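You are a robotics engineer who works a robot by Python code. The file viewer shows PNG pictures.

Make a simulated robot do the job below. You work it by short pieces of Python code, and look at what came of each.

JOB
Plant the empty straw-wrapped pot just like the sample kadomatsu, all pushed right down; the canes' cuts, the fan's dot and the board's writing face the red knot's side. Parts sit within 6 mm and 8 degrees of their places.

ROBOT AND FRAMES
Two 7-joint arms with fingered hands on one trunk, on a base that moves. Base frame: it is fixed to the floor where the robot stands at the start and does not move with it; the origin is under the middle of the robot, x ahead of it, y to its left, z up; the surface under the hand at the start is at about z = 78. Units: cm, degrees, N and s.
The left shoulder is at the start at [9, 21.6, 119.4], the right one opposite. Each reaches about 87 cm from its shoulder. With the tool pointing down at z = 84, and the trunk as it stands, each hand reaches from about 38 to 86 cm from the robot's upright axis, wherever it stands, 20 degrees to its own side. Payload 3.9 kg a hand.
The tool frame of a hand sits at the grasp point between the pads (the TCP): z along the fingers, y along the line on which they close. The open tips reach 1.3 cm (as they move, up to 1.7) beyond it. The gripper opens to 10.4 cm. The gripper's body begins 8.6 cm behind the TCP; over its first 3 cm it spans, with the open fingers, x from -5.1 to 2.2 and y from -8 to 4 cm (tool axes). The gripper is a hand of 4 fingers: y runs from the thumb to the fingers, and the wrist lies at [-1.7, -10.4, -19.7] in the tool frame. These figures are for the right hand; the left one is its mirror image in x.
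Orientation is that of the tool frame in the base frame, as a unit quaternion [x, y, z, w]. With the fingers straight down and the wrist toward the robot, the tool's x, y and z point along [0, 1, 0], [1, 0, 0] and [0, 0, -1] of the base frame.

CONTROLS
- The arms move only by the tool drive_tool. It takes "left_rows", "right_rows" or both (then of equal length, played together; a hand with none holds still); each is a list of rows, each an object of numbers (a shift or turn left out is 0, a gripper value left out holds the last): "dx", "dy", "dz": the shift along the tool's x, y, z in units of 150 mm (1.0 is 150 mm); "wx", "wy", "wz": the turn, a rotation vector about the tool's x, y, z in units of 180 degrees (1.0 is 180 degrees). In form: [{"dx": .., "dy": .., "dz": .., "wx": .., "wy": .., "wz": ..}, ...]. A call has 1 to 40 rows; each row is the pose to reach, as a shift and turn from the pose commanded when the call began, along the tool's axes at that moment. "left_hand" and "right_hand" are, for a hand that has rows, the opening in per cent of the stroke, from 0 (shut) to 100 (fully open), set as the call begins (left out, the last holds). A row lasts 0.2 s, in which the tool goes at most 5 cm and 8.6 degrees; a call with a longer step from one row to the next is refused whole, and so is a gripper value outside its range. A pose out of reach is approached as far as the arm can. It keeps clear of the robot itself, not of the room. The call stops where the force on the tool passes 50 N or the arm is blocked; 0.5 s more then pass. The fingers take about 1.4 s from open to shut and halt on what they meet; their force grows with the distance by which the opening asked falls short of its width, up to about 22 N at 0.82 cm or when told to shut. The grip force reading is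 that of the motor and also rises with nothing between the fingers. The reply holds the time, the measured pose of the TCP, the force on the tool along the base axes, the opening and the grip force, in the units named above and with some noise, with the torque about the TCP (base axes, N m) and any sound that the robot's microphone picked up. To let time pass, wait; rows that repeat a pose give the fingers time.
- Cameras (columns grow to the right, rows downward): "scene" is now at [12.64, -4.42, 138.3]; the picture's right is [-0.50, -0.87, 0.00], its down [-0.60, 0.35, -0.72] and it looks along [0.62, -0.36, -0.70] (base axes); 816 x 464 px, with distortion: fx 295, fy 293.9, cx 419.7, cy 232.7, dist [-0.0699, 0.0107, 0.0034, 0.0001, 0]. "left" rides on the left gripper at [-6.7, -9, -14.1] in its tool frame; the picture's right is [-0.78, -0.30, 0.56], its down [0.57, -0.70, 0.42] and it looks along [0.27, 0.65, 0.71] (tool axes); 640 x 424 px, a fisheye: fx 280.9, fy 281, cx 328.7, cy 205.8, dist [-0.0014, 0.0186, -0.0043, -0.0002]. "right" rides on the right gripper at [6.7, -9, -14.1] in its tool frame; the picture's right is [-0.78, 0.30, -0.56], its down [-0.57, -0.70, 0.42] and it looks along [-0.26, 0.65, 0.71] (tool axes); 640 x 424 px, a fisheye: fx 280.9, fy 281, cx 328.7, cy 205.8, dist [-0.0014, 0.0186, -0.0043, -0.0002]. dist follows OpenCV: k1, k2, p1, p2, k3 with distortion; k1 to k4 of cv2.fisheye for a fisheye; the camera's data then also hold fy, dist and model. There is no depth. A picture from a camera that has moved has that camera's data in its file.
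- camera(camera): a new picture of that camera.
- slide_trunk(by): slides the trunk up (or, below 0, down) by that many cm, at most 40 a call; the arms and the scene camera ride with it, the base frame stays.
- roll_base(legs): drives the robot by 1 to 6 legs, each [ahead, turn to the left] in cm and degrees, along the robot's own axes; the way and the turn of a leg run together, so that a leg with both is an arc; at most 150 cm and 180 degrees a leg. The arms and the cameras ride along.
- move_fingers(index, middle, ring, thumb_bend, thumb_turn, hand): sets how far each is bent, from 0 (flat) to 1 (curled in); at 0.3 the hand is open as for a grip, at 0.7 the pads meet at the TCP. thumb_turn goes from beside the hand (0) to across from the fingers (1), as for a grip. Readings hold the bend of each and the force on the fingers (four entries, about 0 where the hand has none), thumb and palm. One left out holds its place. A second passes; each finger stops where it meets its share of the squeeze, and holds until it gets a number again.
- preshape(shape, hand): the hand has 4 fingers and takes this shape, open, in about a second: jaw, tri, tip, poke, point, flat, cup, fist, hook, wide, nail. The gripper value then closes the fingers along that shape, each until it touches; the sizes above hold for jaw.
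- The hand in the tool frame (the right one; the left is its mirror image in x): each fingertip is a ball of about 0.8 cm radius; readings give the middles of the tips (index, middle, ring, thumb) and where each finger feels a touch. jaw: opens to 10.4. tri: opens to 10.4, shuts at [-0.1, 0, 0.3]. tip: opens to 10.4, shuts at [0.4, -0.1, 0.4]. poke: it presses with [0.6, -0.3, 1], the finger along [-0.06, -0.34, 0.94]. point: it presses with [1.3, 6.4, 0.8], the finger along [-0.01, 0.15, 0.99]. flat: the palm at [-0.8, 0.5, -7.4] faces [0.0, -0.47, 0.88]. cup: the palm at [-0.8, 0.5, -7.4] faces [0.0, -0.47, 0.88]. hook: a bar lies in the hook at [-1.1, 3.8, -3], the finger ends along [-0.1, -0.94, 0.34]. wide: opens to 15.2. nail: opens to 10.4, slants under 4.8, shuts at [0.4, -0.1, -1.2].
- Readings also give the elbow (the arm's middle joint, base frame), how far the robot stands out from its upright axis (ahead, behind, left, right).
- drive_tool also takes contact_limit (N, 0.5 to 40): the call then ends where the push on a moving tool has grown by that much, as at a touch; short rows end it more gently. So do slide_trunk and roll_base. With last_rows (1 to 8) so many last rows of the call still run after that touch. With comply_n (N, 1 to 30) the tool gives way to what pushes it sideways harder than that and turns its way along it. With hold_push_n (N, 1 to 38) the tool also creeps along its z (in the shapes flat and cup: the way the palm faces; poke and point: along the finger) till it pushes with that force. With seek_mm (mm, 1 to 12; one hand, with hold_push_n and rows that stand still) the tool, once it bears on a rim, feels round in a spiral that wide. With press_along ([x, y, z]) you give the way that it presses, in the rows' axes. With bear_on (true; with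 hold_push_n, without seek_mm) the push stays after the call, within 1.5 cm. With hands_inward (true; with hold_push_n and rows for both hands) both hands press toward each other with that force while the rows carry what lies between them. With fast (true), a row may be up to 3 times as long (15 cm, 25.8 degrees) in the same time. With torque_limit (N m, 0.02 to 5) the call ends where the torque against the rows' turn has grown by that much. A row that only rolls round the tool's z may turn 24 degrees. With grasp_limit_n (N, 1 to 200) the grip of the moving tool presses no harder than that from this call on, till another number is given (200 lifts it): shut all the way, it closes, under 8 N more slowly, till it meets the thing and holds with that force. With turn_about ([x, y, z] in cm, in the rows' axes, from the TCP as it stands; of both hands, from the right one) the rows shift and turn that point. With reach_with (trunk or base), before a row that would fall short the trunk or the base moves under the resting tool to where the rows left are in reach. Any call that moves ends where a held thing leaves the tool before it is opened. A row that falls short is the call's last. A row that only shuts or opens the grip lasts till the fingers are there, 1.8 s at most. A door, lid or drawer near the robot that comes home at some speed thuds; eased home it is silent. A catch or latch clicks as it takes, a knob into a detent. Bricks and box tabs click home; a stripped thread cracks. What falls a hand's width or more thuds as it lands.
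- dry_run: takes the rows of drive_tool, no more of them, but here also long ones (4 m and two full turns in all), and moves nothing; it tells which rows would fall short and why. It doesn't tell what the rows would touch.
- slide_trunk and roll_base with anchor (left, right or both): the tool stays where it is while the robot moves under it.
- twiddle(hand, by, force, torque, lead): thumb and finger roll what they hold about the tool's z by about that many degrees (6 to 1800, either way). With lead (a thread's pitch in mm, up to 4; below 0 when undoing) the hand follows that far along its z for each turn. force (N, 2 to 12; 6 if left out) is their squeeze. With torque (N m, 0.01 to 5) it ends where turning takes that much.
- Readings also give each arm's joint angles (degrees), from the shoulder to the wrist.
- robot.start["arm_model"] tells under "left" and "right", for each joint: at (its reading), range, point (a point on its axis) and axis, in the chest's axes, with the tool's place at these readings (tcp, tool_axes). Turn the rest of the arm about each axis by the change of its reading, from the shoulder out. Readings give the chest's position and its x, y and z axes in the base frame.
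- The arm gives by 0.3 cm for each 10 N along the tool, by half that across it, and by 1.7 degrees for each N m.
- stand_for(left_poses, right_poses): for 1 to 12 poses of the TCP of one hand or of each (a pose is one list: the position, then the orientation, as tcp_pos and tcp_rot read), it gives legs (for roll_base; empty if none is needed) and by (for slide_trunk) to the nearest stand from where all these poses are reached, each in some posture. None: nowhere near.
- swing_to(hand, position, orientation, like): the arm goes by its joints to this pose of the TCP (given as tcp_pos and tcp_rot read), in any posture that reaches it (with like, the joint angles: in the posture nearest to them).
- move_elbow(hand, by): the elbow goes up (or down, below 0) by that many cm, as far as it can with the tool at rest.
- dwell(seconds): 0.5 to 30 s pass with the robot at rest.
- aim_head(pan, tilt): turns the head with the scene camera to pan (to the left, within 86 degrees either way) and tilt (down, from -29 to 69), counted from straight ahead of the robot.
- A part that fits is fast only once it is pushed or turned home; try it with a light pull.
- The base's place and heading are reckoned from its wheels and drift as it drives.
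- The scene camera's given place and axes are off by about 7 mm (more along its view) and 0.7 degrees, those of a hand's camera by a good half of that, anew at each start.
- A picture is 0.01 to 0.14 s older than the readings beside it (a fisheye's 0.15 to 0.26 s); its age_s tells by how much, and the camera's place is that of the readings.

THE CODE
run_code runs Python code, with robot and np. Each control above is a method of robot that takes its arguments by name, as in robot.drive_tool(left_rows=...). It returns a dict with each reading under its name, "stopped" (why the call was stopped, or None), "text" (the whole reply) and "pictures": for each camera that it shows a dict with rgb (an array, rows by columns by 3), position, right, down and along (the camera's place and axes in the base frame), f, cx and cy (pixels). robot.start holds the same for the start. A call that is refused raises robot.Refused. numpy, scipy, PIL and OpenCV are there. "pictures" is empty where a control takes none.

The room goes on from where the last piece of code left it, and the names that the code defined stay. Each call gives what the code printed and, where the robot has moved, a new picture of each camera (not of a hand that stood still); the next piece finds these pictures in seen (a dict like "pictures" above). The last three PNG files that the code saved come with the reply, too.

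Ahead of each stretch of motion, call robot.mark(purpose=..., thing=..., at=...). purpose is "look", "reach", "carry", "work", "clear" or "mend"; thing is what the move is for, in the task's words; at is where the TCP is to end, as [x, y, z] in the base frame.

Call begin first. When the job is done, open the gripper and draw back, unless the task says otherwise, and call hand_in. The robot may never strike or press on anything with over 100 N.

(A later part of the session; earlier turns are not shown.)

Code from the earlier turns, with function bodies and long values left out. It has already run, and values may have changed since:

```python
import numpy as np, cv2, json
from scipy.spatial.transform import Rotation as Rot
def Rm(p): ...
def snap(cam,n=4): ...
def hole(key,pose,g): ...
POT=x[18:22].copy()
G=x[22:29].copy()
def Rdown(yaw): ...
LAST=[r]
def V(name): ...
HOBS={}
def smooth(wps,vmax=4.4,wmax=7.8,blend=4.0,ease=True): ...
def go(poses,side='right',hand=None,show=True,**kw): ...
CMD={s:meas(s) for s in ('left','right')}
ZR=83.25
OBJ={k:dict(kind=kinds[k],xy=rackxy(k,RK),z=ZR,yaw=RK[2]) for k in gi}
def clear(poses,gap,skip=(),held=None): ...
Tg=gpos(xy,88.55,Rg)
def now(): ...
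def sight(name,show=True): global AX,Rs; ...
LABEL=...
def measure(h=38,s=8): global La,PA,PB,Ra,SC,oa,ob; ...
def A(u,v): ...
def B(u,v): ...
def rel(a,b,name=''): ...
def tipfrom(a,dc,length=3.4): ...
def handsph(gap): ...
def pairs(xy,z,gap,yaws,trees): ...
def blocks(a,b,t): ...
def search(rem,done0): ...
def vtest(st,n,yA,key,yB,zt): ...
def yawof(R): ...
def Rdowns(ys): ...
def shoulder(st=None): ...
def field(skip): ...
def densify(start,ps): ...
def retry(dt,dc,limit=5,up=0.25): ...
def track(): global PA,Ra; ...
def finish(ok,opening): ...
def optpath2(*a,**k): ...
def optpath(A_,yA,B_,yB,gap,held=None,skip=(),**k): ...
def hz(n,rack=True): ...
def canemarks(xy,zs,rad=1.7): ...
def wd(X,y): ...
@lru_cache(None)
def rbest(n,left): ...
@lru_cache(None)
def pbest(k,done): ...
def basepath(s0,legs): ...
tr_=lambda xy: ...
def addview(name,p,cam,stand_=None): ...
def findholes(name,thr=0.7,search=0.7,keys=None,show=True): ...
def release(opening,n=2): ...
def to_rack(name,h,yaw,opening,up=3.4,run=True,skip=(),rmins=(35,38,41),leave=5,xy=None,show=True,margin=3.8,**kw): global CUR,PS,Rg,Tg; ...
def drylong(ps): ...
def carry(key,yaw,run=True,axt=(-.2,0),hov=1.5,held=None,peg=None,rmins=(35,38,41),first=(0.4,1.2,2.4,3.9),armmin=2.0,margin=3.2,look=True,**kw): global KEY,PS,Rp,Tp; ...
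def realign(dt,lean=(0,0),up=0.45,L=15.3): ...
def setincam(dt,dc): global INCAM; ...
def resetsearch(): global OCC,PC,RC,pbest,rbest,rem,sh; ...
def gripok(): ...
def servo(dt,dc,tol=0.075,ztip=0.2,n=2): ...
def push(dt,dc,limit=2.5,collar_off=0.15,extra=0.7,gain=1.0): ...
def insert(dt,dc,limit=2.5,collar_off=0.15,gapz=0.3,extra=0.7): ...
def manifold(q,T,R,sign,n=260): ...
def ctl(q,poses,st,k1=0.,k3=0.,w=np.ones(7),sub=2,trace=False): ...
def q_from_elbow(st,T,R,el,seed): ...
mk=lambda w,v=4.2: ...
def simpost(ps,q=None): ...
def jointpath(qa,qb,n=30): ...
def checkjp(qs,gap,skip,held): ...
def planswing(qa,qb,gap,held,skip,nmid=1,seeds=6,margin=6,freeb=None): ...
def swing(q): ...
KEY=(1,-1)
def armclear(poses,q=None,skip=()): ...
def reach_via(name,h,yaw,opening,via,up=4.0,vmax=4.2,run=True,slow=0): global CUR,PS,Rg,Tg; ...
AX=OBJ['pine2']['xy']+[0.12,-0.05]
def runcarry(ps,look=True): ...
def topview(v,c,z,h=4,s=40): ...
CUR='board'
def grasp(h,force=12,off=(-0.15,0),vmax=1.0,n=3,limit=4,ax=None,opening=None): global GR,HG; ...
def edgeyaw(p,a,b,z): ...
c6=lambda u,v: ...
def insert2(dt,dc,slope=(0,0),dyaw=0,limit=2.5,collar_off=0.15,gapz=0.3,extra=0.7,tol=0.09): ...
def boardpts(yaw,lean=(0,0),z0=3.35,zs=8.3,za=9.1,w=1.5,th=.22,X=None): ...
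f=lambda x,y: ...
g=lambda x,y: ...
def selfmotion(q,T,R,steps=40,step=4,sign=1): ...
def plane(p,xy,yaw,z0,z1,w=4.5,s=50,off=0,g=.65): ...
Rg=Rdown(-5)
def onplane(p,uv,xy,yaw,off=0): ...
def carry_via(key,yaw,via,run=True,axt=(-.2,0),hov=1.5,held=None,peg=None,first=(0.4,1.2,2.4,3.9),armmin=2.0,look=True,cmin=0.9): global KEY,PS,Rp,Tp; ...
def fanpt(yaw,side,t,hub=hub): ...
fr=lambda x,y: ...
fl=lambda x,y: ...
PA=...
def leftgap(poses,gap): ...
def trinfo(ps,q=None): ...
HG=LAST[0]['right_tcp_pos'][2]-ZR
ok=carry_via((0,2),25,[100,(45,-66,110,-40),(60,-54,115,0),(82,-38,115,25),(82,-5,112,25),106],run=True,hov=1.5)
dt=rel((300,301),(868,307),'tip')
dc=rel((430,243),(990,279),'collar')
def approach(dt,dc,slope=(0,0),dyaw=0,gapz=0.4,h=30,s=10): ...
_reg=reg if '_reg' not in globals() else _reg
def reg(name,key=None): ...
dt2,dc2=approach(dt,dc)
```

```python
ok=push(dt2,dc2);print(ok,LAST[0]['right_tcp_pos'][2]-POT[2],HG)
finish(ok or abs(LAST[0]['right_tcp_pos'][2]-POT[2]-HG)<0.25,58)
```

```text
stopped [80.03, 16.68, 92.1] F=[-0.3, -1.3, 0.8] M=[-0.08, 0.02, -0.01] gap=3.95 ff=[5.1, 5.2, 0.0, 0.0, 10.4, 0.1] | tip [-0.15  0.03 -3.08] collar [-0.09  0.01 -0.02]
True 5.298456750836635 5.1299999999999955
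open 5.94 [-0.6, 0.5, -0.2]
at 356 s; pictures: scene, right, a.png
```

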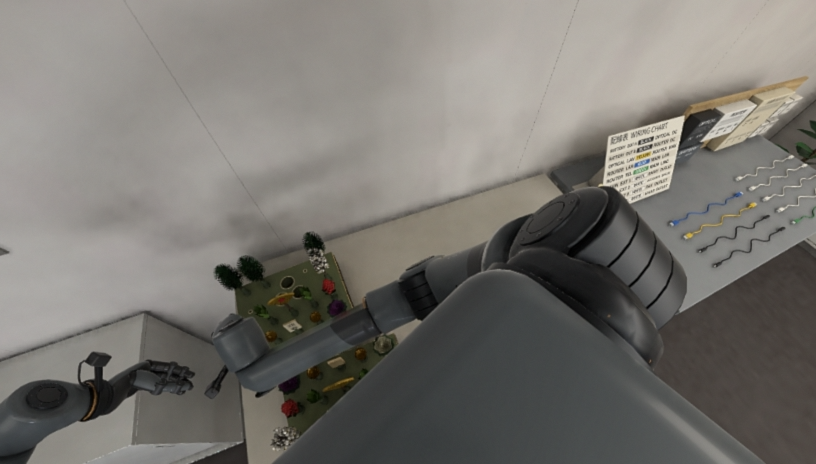

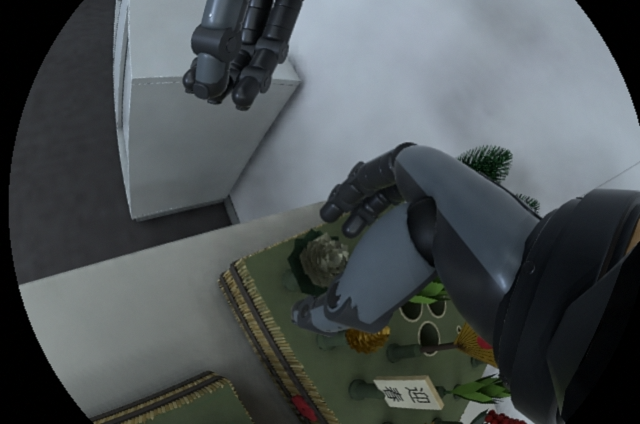

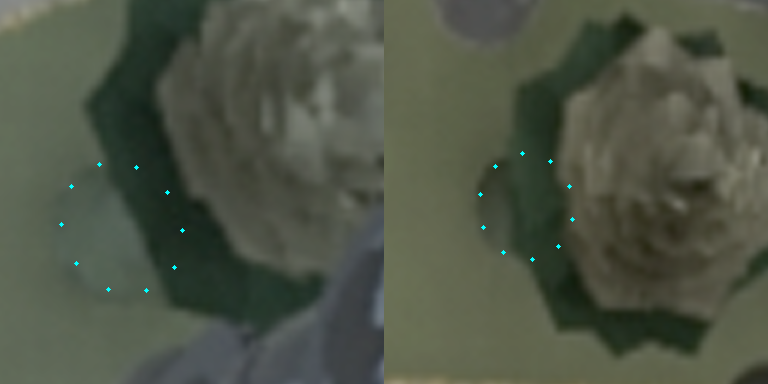

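```python
def scan2(name,key,h,gap,y1,y2):
    o=OBJ[name];sh=shoulder(None);X2=hole(key,POT,G)
    print('rack',[(yaw,clear([(np.r_[o['xy'],ZR+h+dz],Rdown(yaw)) for dz in (0,1,2,3,4,6,8)],gap,(name,))[:2],round(np.linalg.norm(np.r_[o['xy'],ZR+h]+Rdown(yaw)@[-1.7,-10.4,-19.7]-sh))) for yaw in y1])
    out=[]
    for yaw in y2:
        ps=[(np.r_[X2[:2],X2[2]+h+dz],Rdown(yaw)) for dz in (0,1,2,4,6,10,15)];out.append((yaw,clear(ps,gap,(name,))[:2],leftgap(ps,gap),round(np.linalg.norm(ps[0][0]+Rdown(yaw)@[-1.7,-10.4,-19.7]-sh))))
    print('pot',out)
scan2('berry2',(1,2),7.4,4.6,range(-90,11,10),range(-10,91,10))
print(LAST[0]['right_joint angles'])
for y in (-30,-50):
    to_rack('berry2',7.4,y,58,leave=6,up=3.8,run=False,rmins=(37,));trinfo(PS+[(Tg,Rg)])
```

```text
rack [(-90, (-0.7, 'yellow'), 55), (-80, (-0.39, 'yellow'), 55), (-70, (0.09, 'yellow'), 56), (-60, (0.47, 'yellow'), 57), (-50, (0.34, 'yellow'), 58), (-40, (0.56, 'yellow'), 60), (-30, (1.06, 'yellow'), 61), (-20, (1.59, 'yellow'), 63), (-10, (2.01, 'yellow'), 64), (0, (2.31, 'yellow'), 66), (10, (2.6, 'yellow'), 67)]
pot [(-10, (0.83, 'white'), 2.0, 60), (0, (0.89, 'white'), 3.9, 59), (10, (1.08, 'white'), 6.0, 58), (20, (1.38, 'white'), 8.1, 57), (30, (1.79, 'white'), 10.1, 57), (40, (1.47, 'sasa1'), 10.8, 57), (50, (0.89, 'sasa1'), 10.2, 57), (60, (0.37, 'sasa1'), 9.6, 58), (70, (-0.01, 'sasa1'), 9.2, 59), (80, (-0.18, 'sasa1'), 8.8, 60), (90, (-0.07, 'sasa1'), 8.6, 61)]
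[29.2, 5.4, -70.2, 71.9, -5.6, -58.1, 68.5]
   posture q2max 130 q6max 59 end [-21, 79, -90, 58, 97, 49, 41]
[[80.0, 17.0, 100.0, 25.0], [87.0, -13.0, 110.0, 49.0], [75.0, -40.0, 105.0, 44.0], [50.0, -60.0, 107.0, 8.0], [43.0, -79.0, 98.0, -30.0]]
35 rows; every row is in reach | leave (2.58, 'sasa1') | way (2.77, 'plumW', 19) | grip (1.14, 'yellow') | arm (-9, 'HIGH ELBOW', 0)
   min [-28.   6. -91.  58.  -5. -70.  -2.] max [ 30. 130. -23. 131.  98.  59.  68.] err 1.04
   posture q2max 139 q6max 59 end [-22, 86, -82, 71, 116, 37, 35]
[[80.0, 17.0, 100.0, 25.0], [87.0, -14.0, 110.0, 50.0], [75.0, -44.0, 109.0, 41.0], [49.0, -62.0, 110.0, -5.0], [43.0, -79.0, 98.0, -50.0]]
36 rows; every row is in reach | leave (2.58, 'sasa1') | way (2.26, 'yellow', 95) | grip (0.41, 'yellow') | arm (-9, 'HIGH ELBOW', 0)
   min [-29.   6. -85.  71.  -5. -70.   7.] max [ 30. 139. -21. 131. 117.  59.  68.] err 0.06
at 356 s; pictures: scene
```

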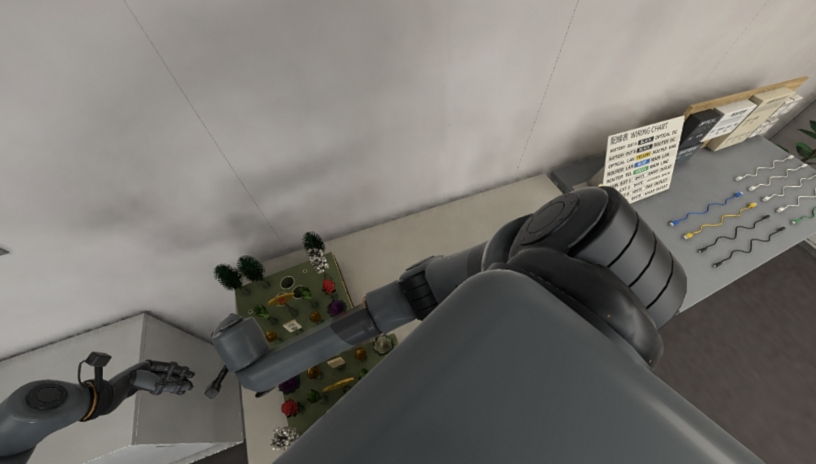

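```python
for via in ([((0,0,106),25),((82,-5,112),25),((82,-38,115),20),((58,-56,115),-5),((42.6,-78.5,101),-24)],
            [((0,0,105),25),((84,-5,111),15),((84,-38,114),0),((56,-60,113),-15),((42.6,-78.5,101),-24)],
            [((0,0,105),25),((86,-8,111),10),((82,-42,112),-10),((54,-62,111),-20),((42.6,-78.5,101),-24)]):
    reach_via('berry2',7.4,-24,58,via,up=3.8,run=False)
```

```text
posture q2max 67 q6max -52 end [-38, 35, 56, 52, 90, -52, -67]
37 rows; every row is in reach | leave (2.58, 'sasa1') | way (1.37, 'caneT', 80) (1.37, 'caneT', 80) | grip (1.47, 'yellow') | arm (6.1, 's(2, -2)', 0)
   posture q2max 60 q6max -50 end [-38, 35, 55, 52, 91, -51, -67]
37 rows; every row is in reach | leave (2.58, 'sasa1') | way (1.18, 'caneT', 80) (1.18, 'caneT', 80) | grip (1.47, 'yellow') | arm (6.1, 's(2, -2)', 0)
   posture q2max 58 q6max -46 end [-39, 36, 54, 52, 92, -50, -67]
37 rows; every row is in reach | leave (2.58, 'sasa1') | way (1.34, 'caneT', 80) (1.34, 'caneT', 80) | grip (1.47, 'yellow') | arm (6.1, 's(2, -2)', 0)
at 356 s; pictures: scene
```

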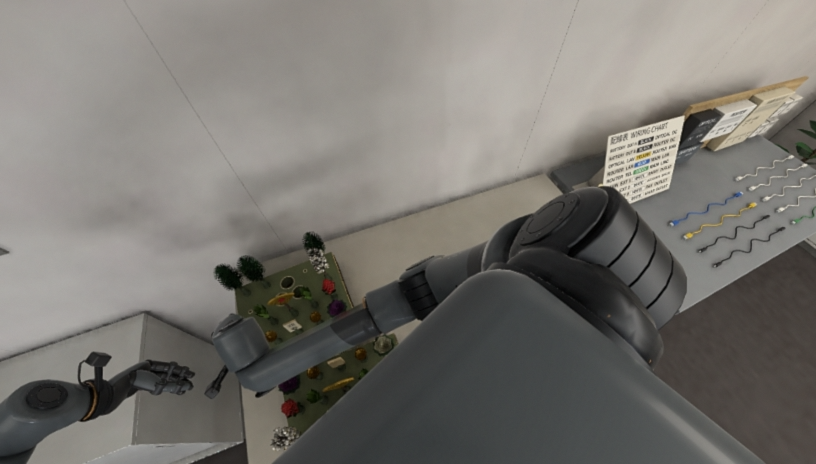

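```python
via=[((0,0,105),25),((85,-7,111),12),((82,-41,113),-5),((50,-60,112),-15),((42.3,-78,102),-24)]
reach_via('berry2',7.4,-24,58,via,up=4.0,run=False)
T,R=now();f=[(T+[0,0,z],R) for z in (0.6,1.8)]
W=[(np.r_[T[:2],105],R)]+[(np.array(a,float),Rdown(b)) for a,b in via[1:]]+[(Tg+[0,0,4],Rg)];ps=f+smooth([f[-1]]+W,4.2,8,3.5)
c_=clear(densify((T,R),ps)[12:-9],6.0,('berry2',));print(c_);trinfo(ps)
if c_[0]>2.0:
    ok=reach_via('berry2',7.4,-24,58,via,up=4.0,run=True);print(ok,LAST[0]['right_joint angles'])
    if ok: addview('RsB2',Rs,'right',1)
```

```text
posture q2max 59 q6max -48 end [-37, 34, 58, 52, 88, -53, -67]
37 rows; every row is in reach | leave (2.58, 'sasa1') | way (2.47, 'berry2', 98) (4.17, 'caneT', 81) | grip (1.47, 'yellow') | arm (6.1, 's(2, -2)', 0)
(4.18, 'caneT', 81, [-1.1, 5.5, -2.9])
   min [-65.   6. -70.  64.  -5. -84. -59.] max [ 31.  59.  61. 141.  86. -48.  68.] err 5.47
   posture q2max 59 q6max -48 end [-37, 34, 58, 52, 88, -53, -67]
37 rows; every row is in reach | leave (2.58, 'sasa1') | way (2.47, 'berry2', 98) (4.17, 'caneT', 81) | grip (1.47, 'yellow') | arm (6.1, 's(2, -2)', 0)
t=364.1 stop=None pos=[42.41, -78.69, 94.79] F=[0.7, 0.0, 0.7] M=[0.02, -0.01, -0.01] gap=5.95 ff=[0.0, 0.0, 0.0, 0.0, 0.0, 0.0]
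collar [ 42.42 -79.07] vs model [-0.05 -0.08] fit 0.01 cam tcp [ 42.49 -78.84  94.67]
True [-37.5, 29.1, 65.8, 64.1, 77.6, -59.3, -59.3]
at 364 s; pictures: scene, right, a.png
```

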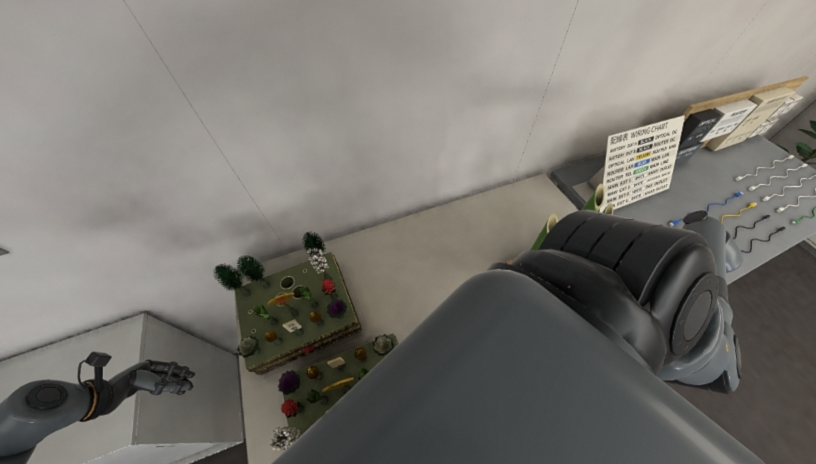

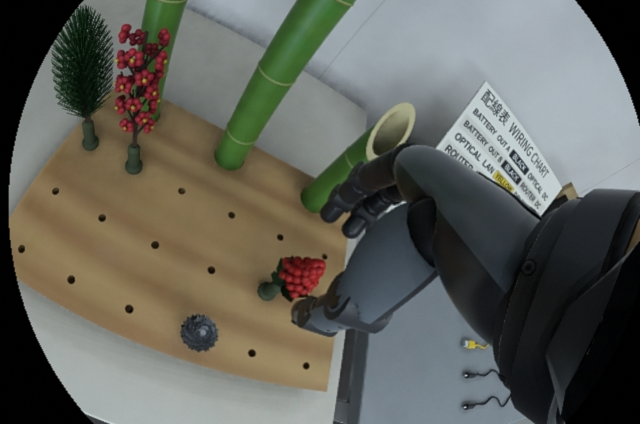

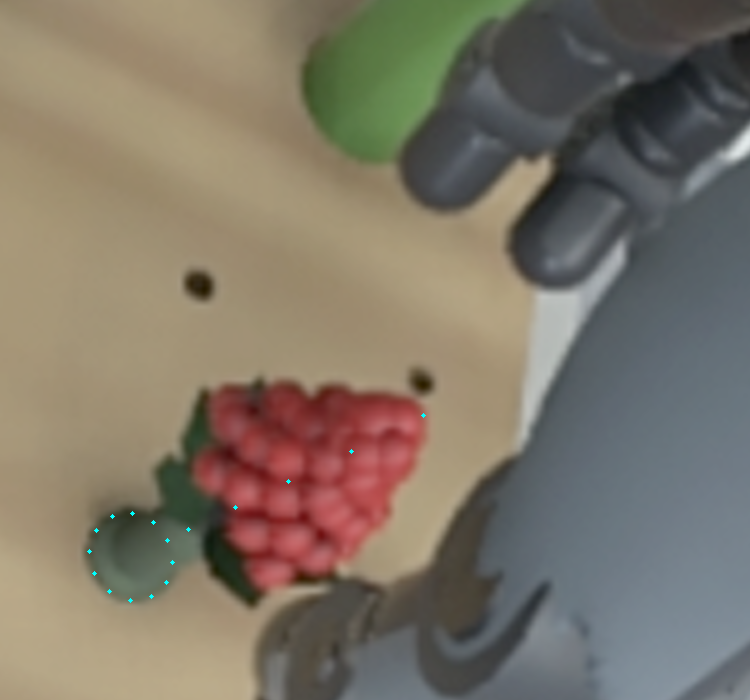

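```python
ok=grasp(7.4,force=12,ax=(AX+OBJ['berry2']['xy'])/2,n=4,limit=3,opening=46);print(ok,gripok())
HG=LAST[0]['right_tcp_pos'][2]-ZR;print(HG,LAST[0]['right_joint angles'])
for via in ([104,(46,-66,112,-5),(58,-53,115,15),(82,-38,115,28),(82,-5,114,30),109],[104,(46,-66,113,0),(60,-54,116,25),(83,-38,116,32),(82,-5,114,30),109]):
    carry_via((1,2),32,via,run=False,hov=1.5);trinfo(sum(PS,[]))
```

```text
t=366.3 stop=None pos=[42.46, -79.04, 90.91] F=[0.7, 1.6, 0.5] M=[-0.01, 0.0, 0.02] gap=4.74 ff=[0.1, 0.0, 0.0, 0.0, 0.0, 0.0]
t=368.3 stop=None pos=[42.47, -79.04, 90.95] F=[0.6, -0.6, 1.4] M=[-0.03, -0.01, -0.03] gap=2.3 ff=[4.1, 3.2, 0.1, 0.0, 7.5, 0.0] mean [0.16, -0.04, 0.12]
tips [[0.84, 1.76, 0.32], [-1.04, 1.81, 0.47], [-3.05, -0.69, -6.12], [-0.05, -2.21, 0.24]] touch [[0.76, 1.27, 0.56], [-0.63, 1.42, 1.01], None, [0.14, -1.68, 0.47]]
True True
7.700000000000003 [-32.8, 32.3, 65.5, 51.9, 79.5, -56.7, -67.8]
   posture q2max 42 q6max -54 end [30, 3, -57, 69, 0, -54, 47]
[39] rows; every row is in reach | way (1.2, 'sasa1', 90, [-0.2, 0.0, 11.0]) mid (1.2, 'sasa1', 80, [-0.2, 0.0, 11.0]) | seat (2.03, 'white') | arm (10.4, 'scL', 43, [66.0, -4.0, 115.0])
   min [-55.   5. -55.  54.   2. -85. -67.] max [ 32.  42.  70. 140.  84. -57.  45.] err 0.0
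   posture q2max 48 q6max -54 end [31, 5, -60, 70, 2, -54, 50]
[39] rows; every row is in reach | way (1.2, 'sasa1', 90, [-0.2, 0.0, 11.0]) mid (1.2, 'sasa1', 80, [-0.2, 0.0, 11.0]) | seat (2.03, 'white') | arm (10.9, 'scL', 43, [67.0, -4.0, 115.0])
   min [-55.   7. -58.  54.   4. -84. -67.] max [ 35.  48.  71. 138.  88. -57.  47.] err 0.0
at 368 s; pictures: scene, right
```

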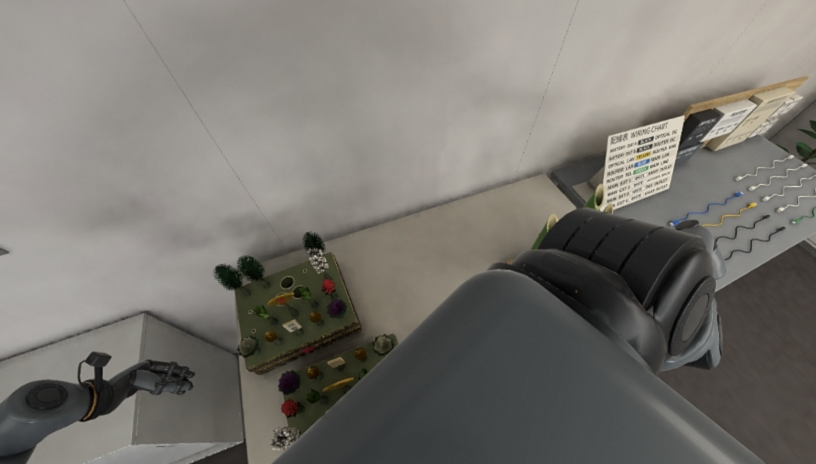

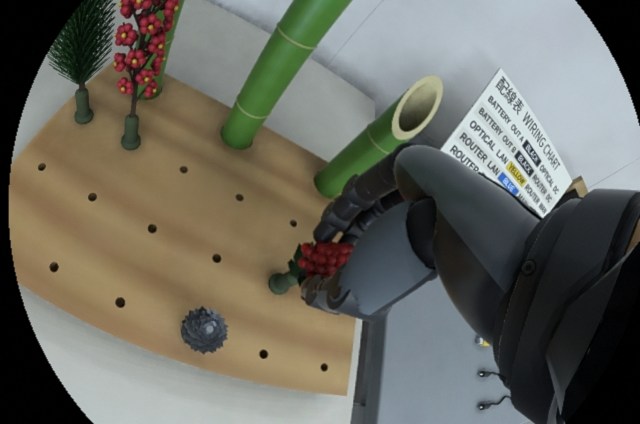

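```python
addview('RhB2',snap('right',8),'right',1)
ok=carry_via((1,2),32,[104,(46,-66,112,-5),(58,-53,115,15),(82,-38,115,28),(83,-5,114.5,30),112.5],run=True,hov=1.5,cmin=2.2);print(ok,LAST[0]['right_finger forces'])
```

```text
posture q2max 42 q6max -54 end [30, 4, -58, 69, 1, -54, 48]
[39] rows; every row is in reach | way (2.39, 'white', 104, [-0.2, 0.0, 7.7]) mid (2.84, 'plumW', 65, [-0.2, 0.0, 11.0]) | seat (2.03, 'white') | arm (10.6, 'scL', 43, [66.0, -4.0, 115.0])
t=376.6 stop=None pos=[85.59, 15.88, 99.38] F=[0.6, -0.6, -0.2] M=[0.02, 0.0, -0.01] gap=2.16 ff=[6.0, 4.2, 0.1, 0.1, 9.5, 0.1]
tips [[0.84, 1.76, 0.32], [-1.12, 1.76, 0.41], [-2.99, -0.41, -6.42], [-0.05, -2.07, 0.21]] q [35.5, 10.1, -62.8, 79.7, 7.1, -60.6, 52.6]
holes seen 2 2
True [6.0, 4.2, 0.1, 0.1, 9.5, 0.1]
at 377 s; pictures: scene, right, a.png
```

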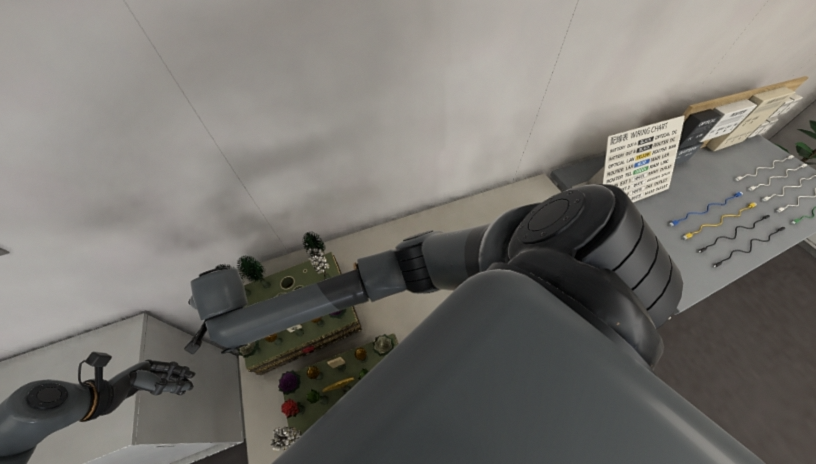

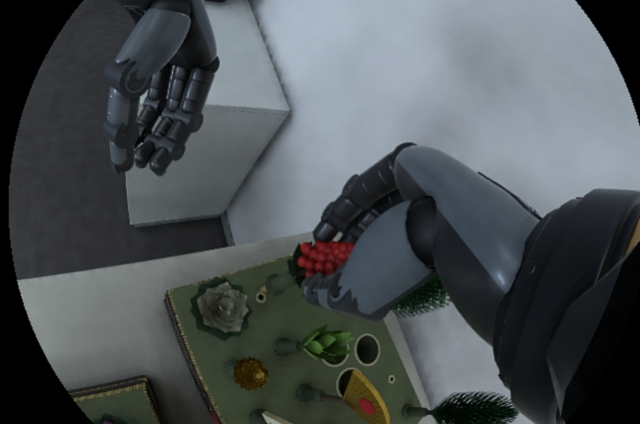

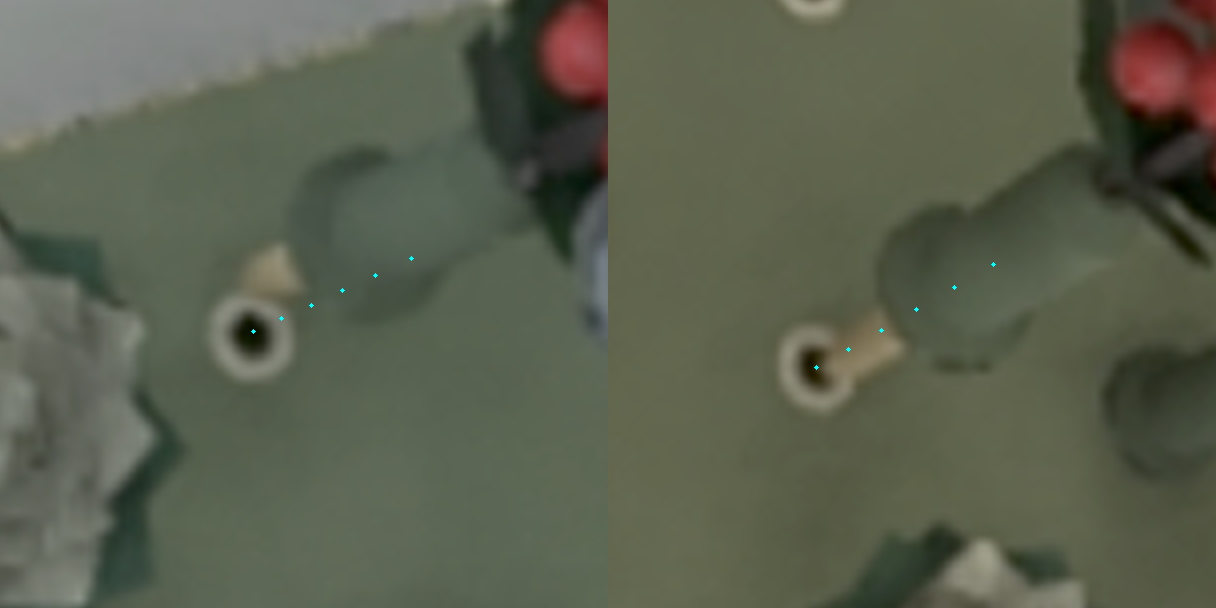

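```python
dt=rel((245,285),(828,366),'tip');dc=rel((368,236),(955,288),'collar');dh=rel((522,178),(1112,183),'holder top');print(list(HOBS['Ra']),list(HOBS['La']))
sl=(dh-dt)[:2]/(dh-dt)[2];print(sl)
dt[:2]=dt[:2]*.6+(dc[:2]-sl*(dc[2]-dt[2]))*.4
dt2,dc2=approach(dt,dc,slope=sl*(np.hypot(*sl)>0.03))
```

```text
tip [-0.36  0.58  1.45] [0.04, 0.04]
collar [-0.23  0.45  4.79] [0.0, 0.0]
holder top [-0.02  0.26  8.05] [0.01, 0.01]
[(3, -1), 'cB'] [(2, 2), (3, -1)]
[ 0.05 -0.05]
holes seen 3 2
tracked [array([-0.02, -0.18,  0.29]), array([-0.03, -0.16,  3.64])] [(1, 2), (3, -1), 'cB']
at 378 s; pictures: scene, right, a.png
```

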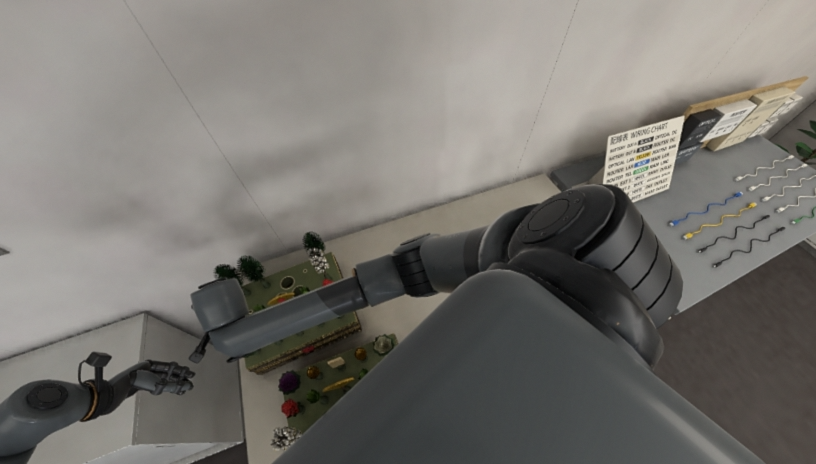

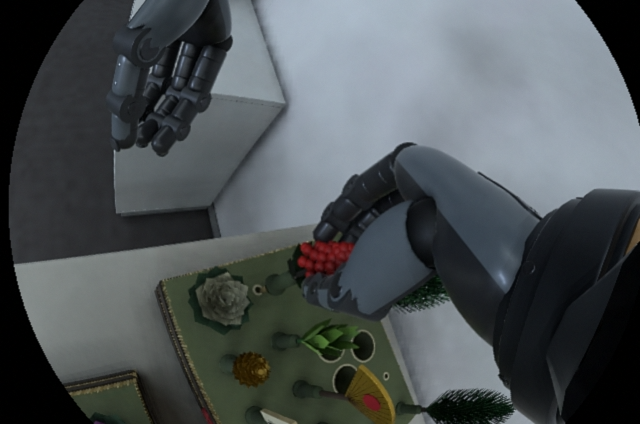

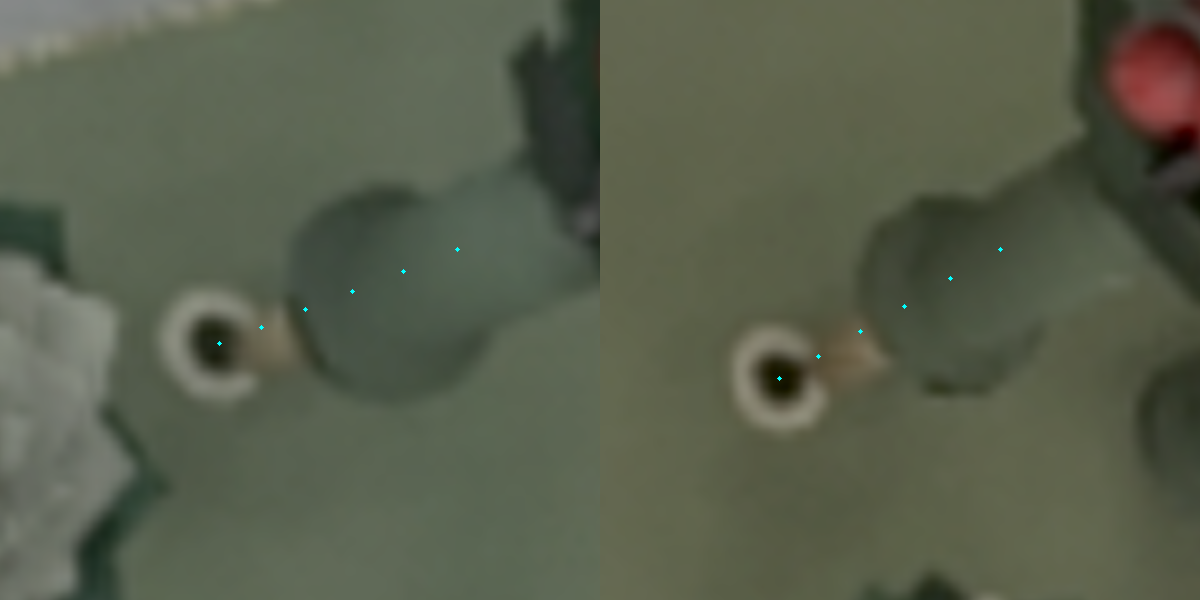

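```python
dt=rel((235,352),(808,375),'tip');dc=rel((392,293),(950,294),'collar')
dt[:2]=(dt[:2]+dc[:2]+dt2[:2])/3;dt[2]=0.33;dc[:2]=dt[:2];setincam(dt,dc)
dt,dc=servo(dt,dc,tol=0.09)
ok=push(dt,dc);print(ok,LAST[0]['right_tcp_pos'][2]-POT[2],HG)
finish(ok or abs(LAST[0]['right_tcp_pos'][2]-POT[2]-HG)<0.25,46)
```

```text
tip [-0.08 -0.14  0.42] [0.01, 0.01]
collar [-0.07 -0.14  3.74] [0.01, 0.01]
  step: tip [0.05 0.05 0.24]
stopped [85.59, 16.1, 94.66] F=[0.3, -0.2, 0.1] M=[-0.02, 0.02, 0.04] gap=2.17 ff=[5.7, 4.5, 0.0, 0.1, 9.7, 0.0] | tip [-0.03  0.13 -3.22] collar [-0.02  0.13  0.19]
True 7.858456750836638 7.700000000000003
open 4.75 [-0.9, 0.1, -0.2]
at 384 s; pictures: scene, right, a.png
```

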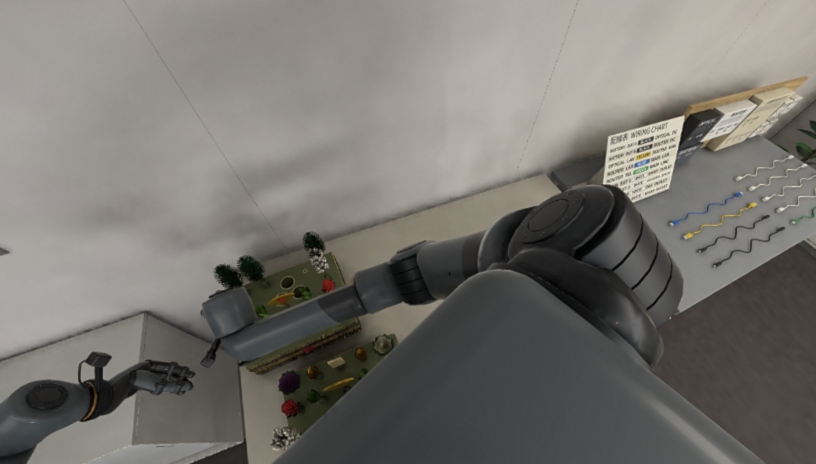

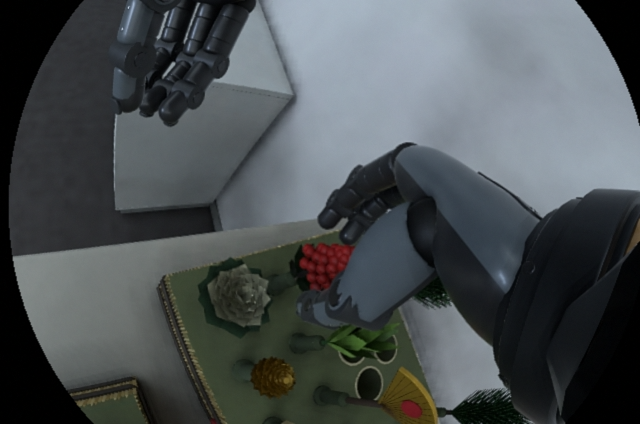

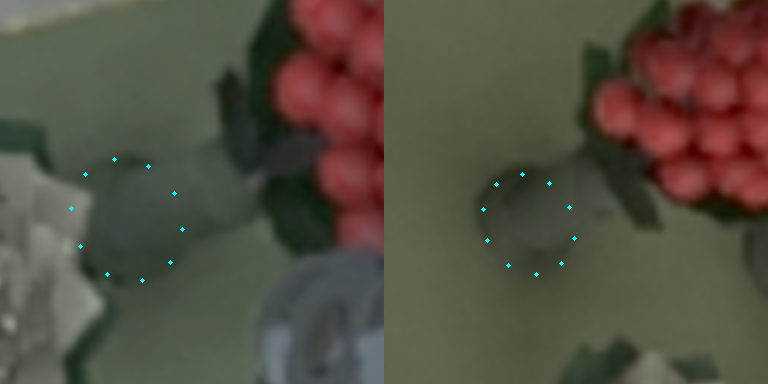

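```python
print('plumR');scan2('plumR',(2,2),13,4.9,range(-100,81,10),range(0,121,10))
print('pine1');scan2('pine1',(3,-1),12,5.3,range(-100,101,10),range(-60,101,10))
print('caneS');scan2('caneS','cR',12,4.8,range(-60,31,10),range(-60,41,10))
print(LAST[0]['right_joint angles'],{k:hole(k,POT,G) for k in ('cL','cR','cB',(2,2),(3,-1))})
```

```text
plumR
rack [(-100, (-0.84, 'pine1'), 40), (-90, (-0.67, 'pine1'), 40), (-80, (-0.31, 'pine1'), 40), (-70, (0.19, 'pine1'), 40), (-60, (0.8, 'pine1'), 41), (-50, (1.42, 'pine1'), 41), (-40, (1.97, 'caneM'), 43), (-30, (1.46, 'caneM'), 44), (-20, (1.01, 'caneM'), 45), (-10, (0.75, 'caneM'), 47), (0, (0.62, 'caneM'), 48), (10, (-0.13, 'caneM'), 50), (20, (-0.59, 'caneM'), 51), (30, (-0.49, 'caneM'), 52), (40, (-0.32, 'pine1'), 53), (50, (-0.75, 'pine1'), 54), (60, (-0.75, 'pine1'), 55), (70, (-0.75, 'pine1'), 56), (80, (-0.74, 'pine1'), 56)]
pot [(0, (-0.71, 'pine4'), 4.7, 59), (10, (-0.68, 'pine4'), 6.2, 58), (20, (-0.67, 'pine4'), 8.0, 57), (30, (-0.51, 'pine4'), 10.0, 57), (40, (0.23, 'pine4'), 12.1, 57), (50, (0.3, 'pine4'), 14.2, 58), (60, (0.4, 'pine4'), 14.4, 59), (70, (0.69, 'pine4'), 13.9, 60), (80, (1.16, 'pine4'), 13.5, 61), (90, (1.6, 'pine4'), 13.1, 63), (100, (1.95, 'pine4'), 12.8, 64), (110, (1.55, 'pine3'), 12.3, 66), (120, (1.31, 'pine3'), 11.9, 68)]
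pine1
rack [(-100, (-0.78, 'plumR'), 37), (-90, (-0.77, 'plumR'), 37), (-80, (-0.77, 'plumR'), 37), (-70, (-0.71, 'plumR'), 37), (-60, (-0.77, 'plumR'), 37), (-50, (-0.89, 'plumR'), 38), (-40, (-0.71, 'plumR'), 39), (-30, (-0.63, 'caneM'), 40), (-20, (-0.72, 'caneM'), 41), (-10, (-0.19, 'caneM'), 43), (0, (0.44, 'caneM'), 44), (10, (0.11, 'caneM'), 46), (20, (0.05, 'caneM'), 47), (30, (0.32, 'caneM'), 48), (40, (0.72, 'plumR'), 49), (50, (0.18, 'plumR'), 50), (60, (-0.27, 'plumR'), 51), (70, (-0.56, 'plumR'), 52), (80, (-0.66, 'plumR'), 52), (90, (-0.47, 'plumR'), 53), (100, (-0.09, 'plumR'), 53)]
pot [(-60, (-0.75, 'pine2'), 20.0, 60), (-50, (-0.66, 'pine2'), 20.8, 58), (-40, (-0.71, 'pine2'), 20.8, 57), (-30, (-0.6, 'pine2'), 20.4, 55), (-20, (-0.22, 'pine2'), 20.6, 54), (-10, (0.24, 'pine2'), 21.3, 53), (0, (0.63, 'pine2'), 22.5, 52), (10, (0.95, 'pine2'), 24.0, 52), (20, (1.23, 'pine2'), 25.8, 52), (30, (0.87, 'pine2'), 27.8, 52), (40, (0.26, 'pine2'), 29.8, 53), (50, (-0.32, 'pine2'), 30.8, 54), (60, (-0.86, 'pine2'), 30.2, 55), (70, (-1.09, 'pine2'), 29.8, 57), (80, (-1.1, 'pine2'), 29.4, 58), (90, (-1.1, 'pine2'), 29.1, 60), (100, (-0.99, 'pine2'), 28.6, 62)]
caneS
rack [(-60, (-0.21, 'caneT'), 59), (-50, (0.6, 'caneT'), 60), (-40, (2.22, 'caneT'), 61), (-30, (4.05, 'caneT'), 63), (-20, (5.91, 'caneT'), 64), (-10, (7.41, 'caneT'), 66), (0, (7.28, 'caneT'), 67), (10, (6.8, 'caneT'), 69), (20, (6.37, 'caneT'), 71), (30, (5.87, 'caneT'), 72)]
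pot [(-60, (1.6, 'plumW'), 14.7, 58), (-50, (1.41, 'plumW'), 15.3, 56), (-40, (1.48, 'plumW'), 14.7, 55), (-30, (1.66, 'fan'), 14.6, 53), (-20, (1.55, 'fan'), 15.2, 52), (-10, (1.57, 'fan'), 16.2, 51), (0, (1.7, 'fan'), 17.7, 50), (10, (1.96, 'fan'), 19.5, 50), (20, (1.99, 'sasa2'), 21.5, 49), (30, (2.09, 'sasa2'), 23.5, 50), (40, (1.93, 'pine3'), 25.1, 50)]
[34.7, 6.6, -66.4, 69.8, 0.9, -55.4, 55.9] {'cL': array([90.19,  6.07, 86.8 ]), 'cR': array([89.44,  1.22, 86.8 ]), 'cB': array([94.16,  2.98, 86.8 ]), (2, 2): array([91.53, 14.71, 86.8 ]), (3, -1): array([94.89, -2.8 , 86.8 ])}
at 384 s; pictures: none, as the robot has not moved
```

```python
for via in ([((0,0,108),25),((86,-7,111),15),((80,-38,113),-5),((58,-56,112),-30),((52.7,-62.5,106),-40)],
            [((0,0,108),25),((88,-7,112),10),((84,-40,114),-10),((60,-60,113),-30),((52.7,-62.7,107),-40)]):
    reach_via('plumR',13,-40,48,via,up=4.0,run=False)
    T,R=now();f=[(T+[0,0,z],R) for z in (0.6,1.8)]
    W=[(np.r_[T[:2],via[0][0][2]],R)]+[(np.array(a,float),Rdown(b)) for a,b in via[1:]]+[(Tg+[0,0,4],Rg)];ps=f+smooth([f[-1]]+W,4.2,8,3.5);trinfo(ps)
to_rack('plumR',13,-40,48,leave=7,up=4,run=False,rmins=(36,));trinfo(PS)
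```

```text
posture q2max 57 q6max -38 end [-55, 11, 33, 113, 34, -38, 12]
31 rows; every row is in reach | leave (1.85, 'white') | way (1.22, 'plumR', 80) (3.09, 'caneM', 71) | grip (1.88, 'caneM') | arm (11.3, 'scL', 0)
   min [-65.   7. -66.  71.   1. -81.  13.] max [ 38.  57.  40. 143.  41. -42.  56.] err 4.18
   posture q2max 54 q6max -37 end [-56, 12, 32, 113, 33, -37, 13]
32 rows; every row is in reach | leave (1.85, 'white') | way (1.22, 'plumR', 83) (3.06, 'caneM', 72) | grip (1.88, 'caneM') | arm (11.3, 'scL', 0)
   min [-65.   7. -66.  71.   1. -84.  15.] max [ 38.  54.  43. 138.  46. -41.  56.] err 1.22
   posture q2max 96 q6max -21 end [-54, 9, 35, 113, 34, -40, 9]
[[86.0, 16.0, 102.0, 32.0], [85.0, -10.0, 109.0, 40.0], [81.0, -38.0, 110.0, 33.0], [63.0, -59.0, 115.0, 3.0], [53.0, -63.0, 109.0, -40.0]]
33 rows; every row is in reach | leave (1.85, 'white') | way (2.05, 'caneM', 86) | grip (1.88, 'caneM') | arm (-9, 'HIGH ELBOW', 0)
   min [-65.   7. -66.  71.   1. -68. -18.] max [ 36.  96.  51. 132.  82. -21.  56.] err 3.54
at 384 s; pictures: scene
```

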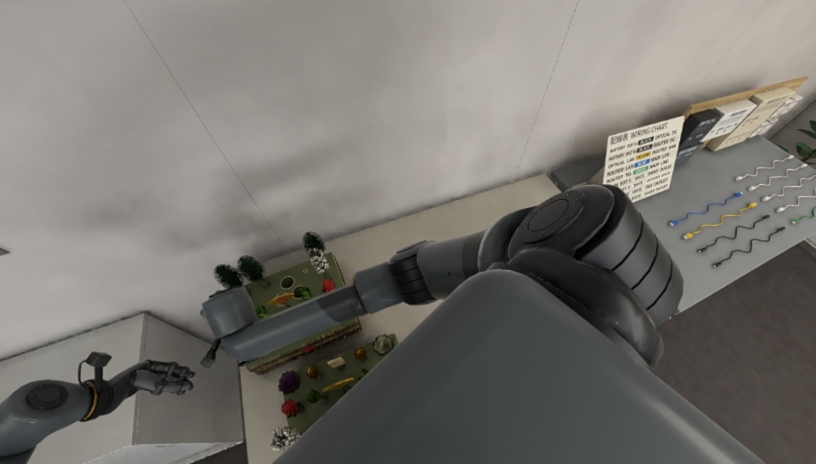

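```python
via=[((0,0,108),25),((88,-7,112),10),((84,-41,114),-10),((60,-61,113.5),-30),((52.7,-62.7,108),-40)]
ok=reach_via('plumR',13,-40,48,via,up=4.2,run=True);print(ok,LAST[0]['right_joint angles'])
if ok: addview('RsPR',Rs,'right',1)
```

```text
posture q2max 54 q6max -38 end [-56, 12, 33, 113, 34, -38, 12]
32 rows; every row is in reach | leave (1.85, 'white') | way (1.35, 'plumR', 83) (3.64, 'caneT', 74) | grip (1.88, 'caneM') | arm (11.3, 'scL', 0)
t=390.3 stop=None pos=[52.83, -62.9, 100.77] F=[-0.1, -0.4, 0.1] M=[0.02, 0.0, 0.0] gap=4.92 ff=[0.0, 0.0, 0.1, 0.0, 0.0, 0.0]
collar [ 52.76 -62.63] vs model [0.09 0.14] fit 0.022 cam tcp [ 53.05 -62.82 100.68]
True [-51.5, 5.3, 42.9, 119.7, 37.2, -49.7, 3.2]
at 390 s; pictures: scene, right, a.png
```

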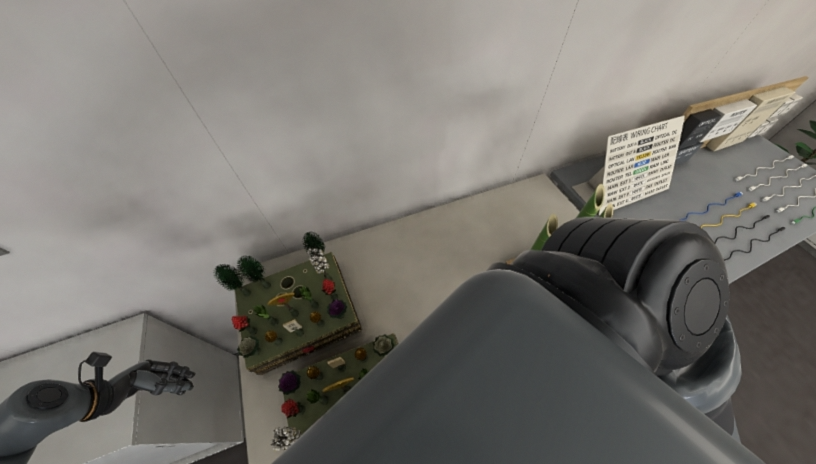

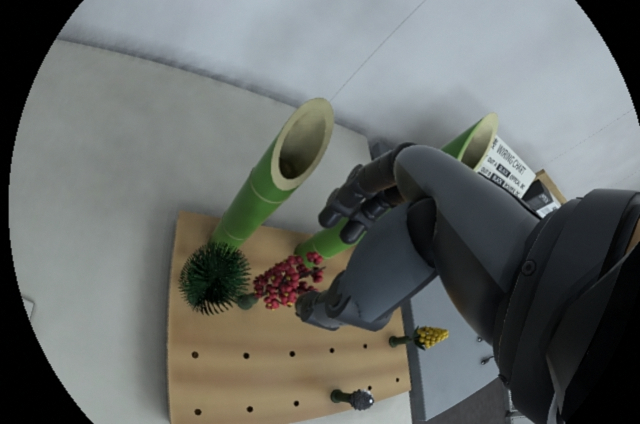

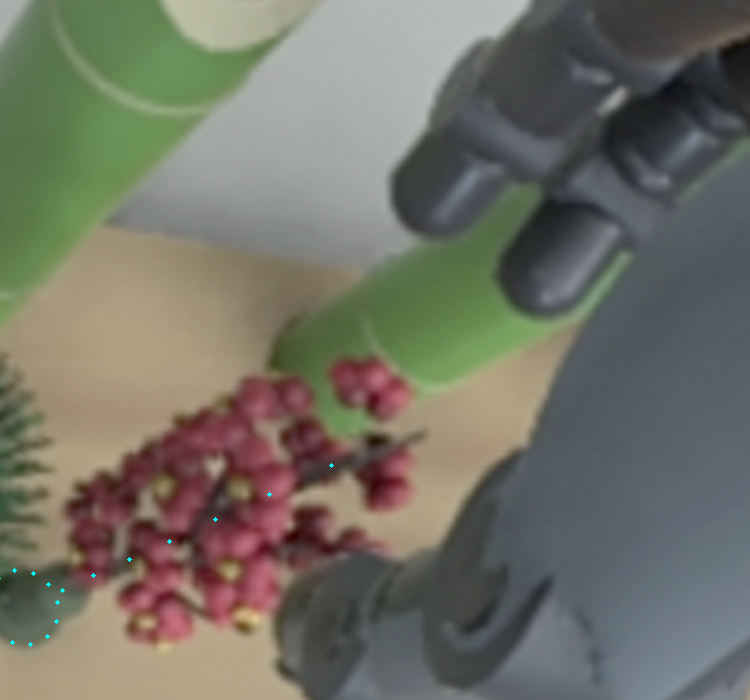

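```python
ok=grasp(13,force=12,ax=(AX+OBJ['plumR']['xy'])/2,n=4,limit=3);print(ok,gripok())
HG=LAST[0]['right_tcp_pos'][2]-ZR;print(HG,LAST[0]['right_joint angles'])
addview('RhPR',snap('right',8),'right',1)
carry((2,2),85,run=False,hov=1.5,rmins=(37,40));trinfo(sum(PS,[]))
```

```text
t=392.6 stop=None pos=[52.82, -62.65, 96.31] F=[0.0, -0.3, -1.1] M=[0.01, -0.01, -0.01] gap=4.92 ff=[0.0, 0.0, 0.0, 0.0, 0.0, 0.0]
t=394.5 stop=None pos=[52.81, -62.66, 96.32] F=[-0.6, -0.4, -0.1] M=[0.01, 0.06, 0.0] gap=2.88 ff=[3.1, 5.1, 0.1, 0.1, 8.3, 0.0] mean [0.02, 0.27, -0.11]
tips [[0.87, 1.91, 0.44], [-1.07, 2.04, 0.39], [-2.96, -0.71, -6.11], [0.02, -2.57, 0.3]] touch [[0.52, 1.42, 0.37], [-1.06, 1.45, 0.33], None, [-0.12, -2.03, 0.33]]
True True
13.069999999999993 [-48.4, 4.0, 40.5, 113.3, 34.5, -44.8, 1.4]
   posture q2max 146 q6max 24 end [-65, 107, 59, 143, 149, 0, -54]
[[53.0, -63.0, 142.0, -40.0], [67.0, -53.0, 146.0, 3.0], [79.0, -34.0, 141.0, 39.0], [87.0, -9.0, 131.0, 65.0], [91.0, 15.0, 117.0, 85.0]]
39 rows; right hand would fall short: row 32, 33, 34, 35, 36, 37, 38, 39, 40 (row 32: joint 1, 2 at its end (1 is at the shoulder); short by 4.9 cm and 3.0 degrees; another posture of the arm reaches the last pose; with reach_wit | way (1.63, 'pine4', 104, [-0.2, 0.0, 7.5]) | seat (1.55, 'pine4') | arm (-9, 'HIGH ELBOW', 0)
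   posture q2max 146 q6max 36 end [-65, 146, 76, 86, 59, -8, 28]
[[53.0, -63.0, 148.0, -40.0], [68.0, -52.0, 151.0, 5.0], [81.0, -33.0, 145.0, 43.0], [88.0, -9.0, 133.0, 68.0], [91.0, 15.0, 117.0, 85.0]]
46 rows; right hand would fall short: row 33, 34, 35, 36, 37, 38, 39, 40 (row 33: joint 1, 2 at its end (1 is at the shoulder); short by 7.8 cm and 5.0 degrees; another posture of the arm reaches the last pose; with reach_with th | way (1.63, 'pine4', 125, [-0.2, 0.0, 7.5]) | seat (1.55, 'pine4') | arm (-9, 'HIGH ELBOW', 0)
   min [ -65.    4.   41.   93.   34. -102.  -33.] max [-49. 146. 110. 141. 134.  -8.  24.] err 40.34
at 394 s; pictures: scene, right
```

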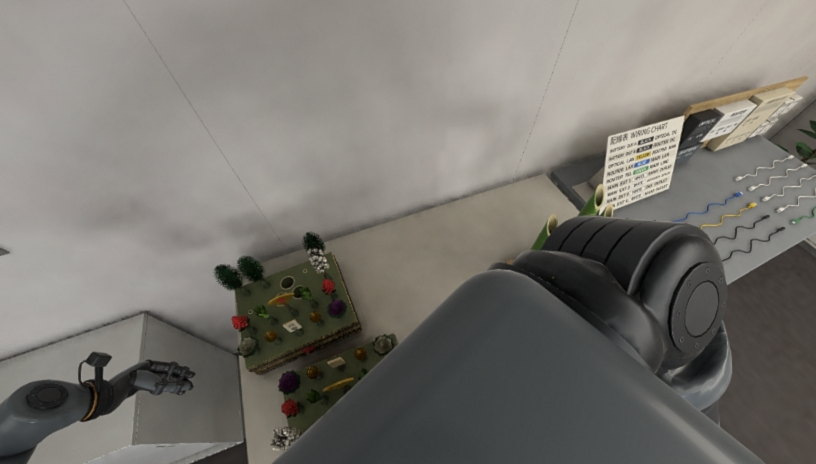

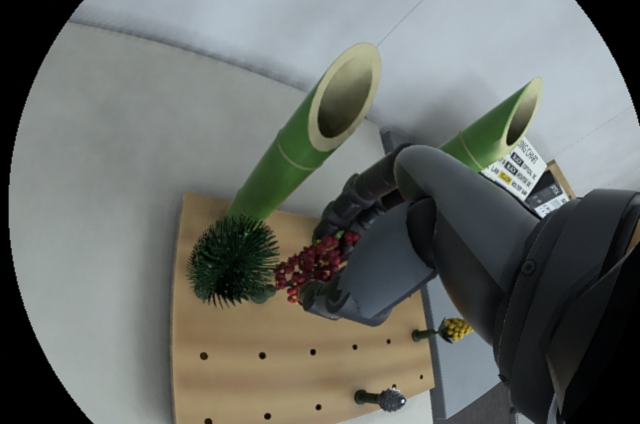

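```python
for via in ([103,(47,-62,105,-15),(47,-52,106,25),(58,-45,109,45),(80,-36,116,55),(82,-8,118.5,65),117.5],
            [103,(47,-62,105,-20),(47.5,-51,105,15),(62,-44,108,30),(81,-32,116,45),(82,-6,118.5,60),117.5],
            [108,(52,-64,114,-10),(54,-58,119,30),(80,-38,119,50),(82,-8,118.5,65),117.5]):
    carry_via((2,2),85,via,run=False,hov=1.5);trinfo(sum(PS,[]))
```

```text
posture q2max 53 q6max -45 end [49, 9, -49, 60, 63, -54, -35]
[40] rows; every row is in reach | way (1.63, 'pine4', 107, [-0.2, 0.0, 7.5]) mid (2.53, 'pine1', 0, [-0.2, 0.0, 7.5]) | seat (1.55, 'pine4') | arm (13.7, 'pine3', 44, [92.0, 4.0, 120.0])
   min [-65.   4. -48.  69.  34. -80. -68.] max [ 54.  53.  52. 138.  89. -45.   4.] err 2.9
   posture q2max 44 q6max -45 end [47, 8, -46, 60, 60, -56, -36]
[38] rows; every row is in reach | way (1.63, 'pine4', 101, [-0.2, 0.0, 7.5]) mid (2.48, 'pine1', 0, [-0.2, 0.0, 7.5]) | seat (1.55, 'pine4') | arm (13.7, 'pine3', 42, [92.0, 4.0, 120.0])
   min [-65.   2. -44.  68.  34. -84. -59.] max [ 52.  44.  50. 141.  83. -45.   4.] err 3.11
   posture q2max 85 q6max -45 end [54, 14, -61, 62, 73, -48, -31]
[37] rows; every row is in reach | way (1.63, 'pine4', 98, [-0.2, 0.0, 7.5]) mid (2.59, 'pine1', 0, [-0.2, 0.0, 16.3]) | seat (1.55, 'pine4') | arm (13.7, 'pine3', 41, [92.0, 4.0, 120.0])
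   min [-65.   4. -59.  70.  34. -81. -55.] max [ 60.  85.  68. 137. 105. -45.   7.] err 0.66
at 394 s; pictures: scene
```

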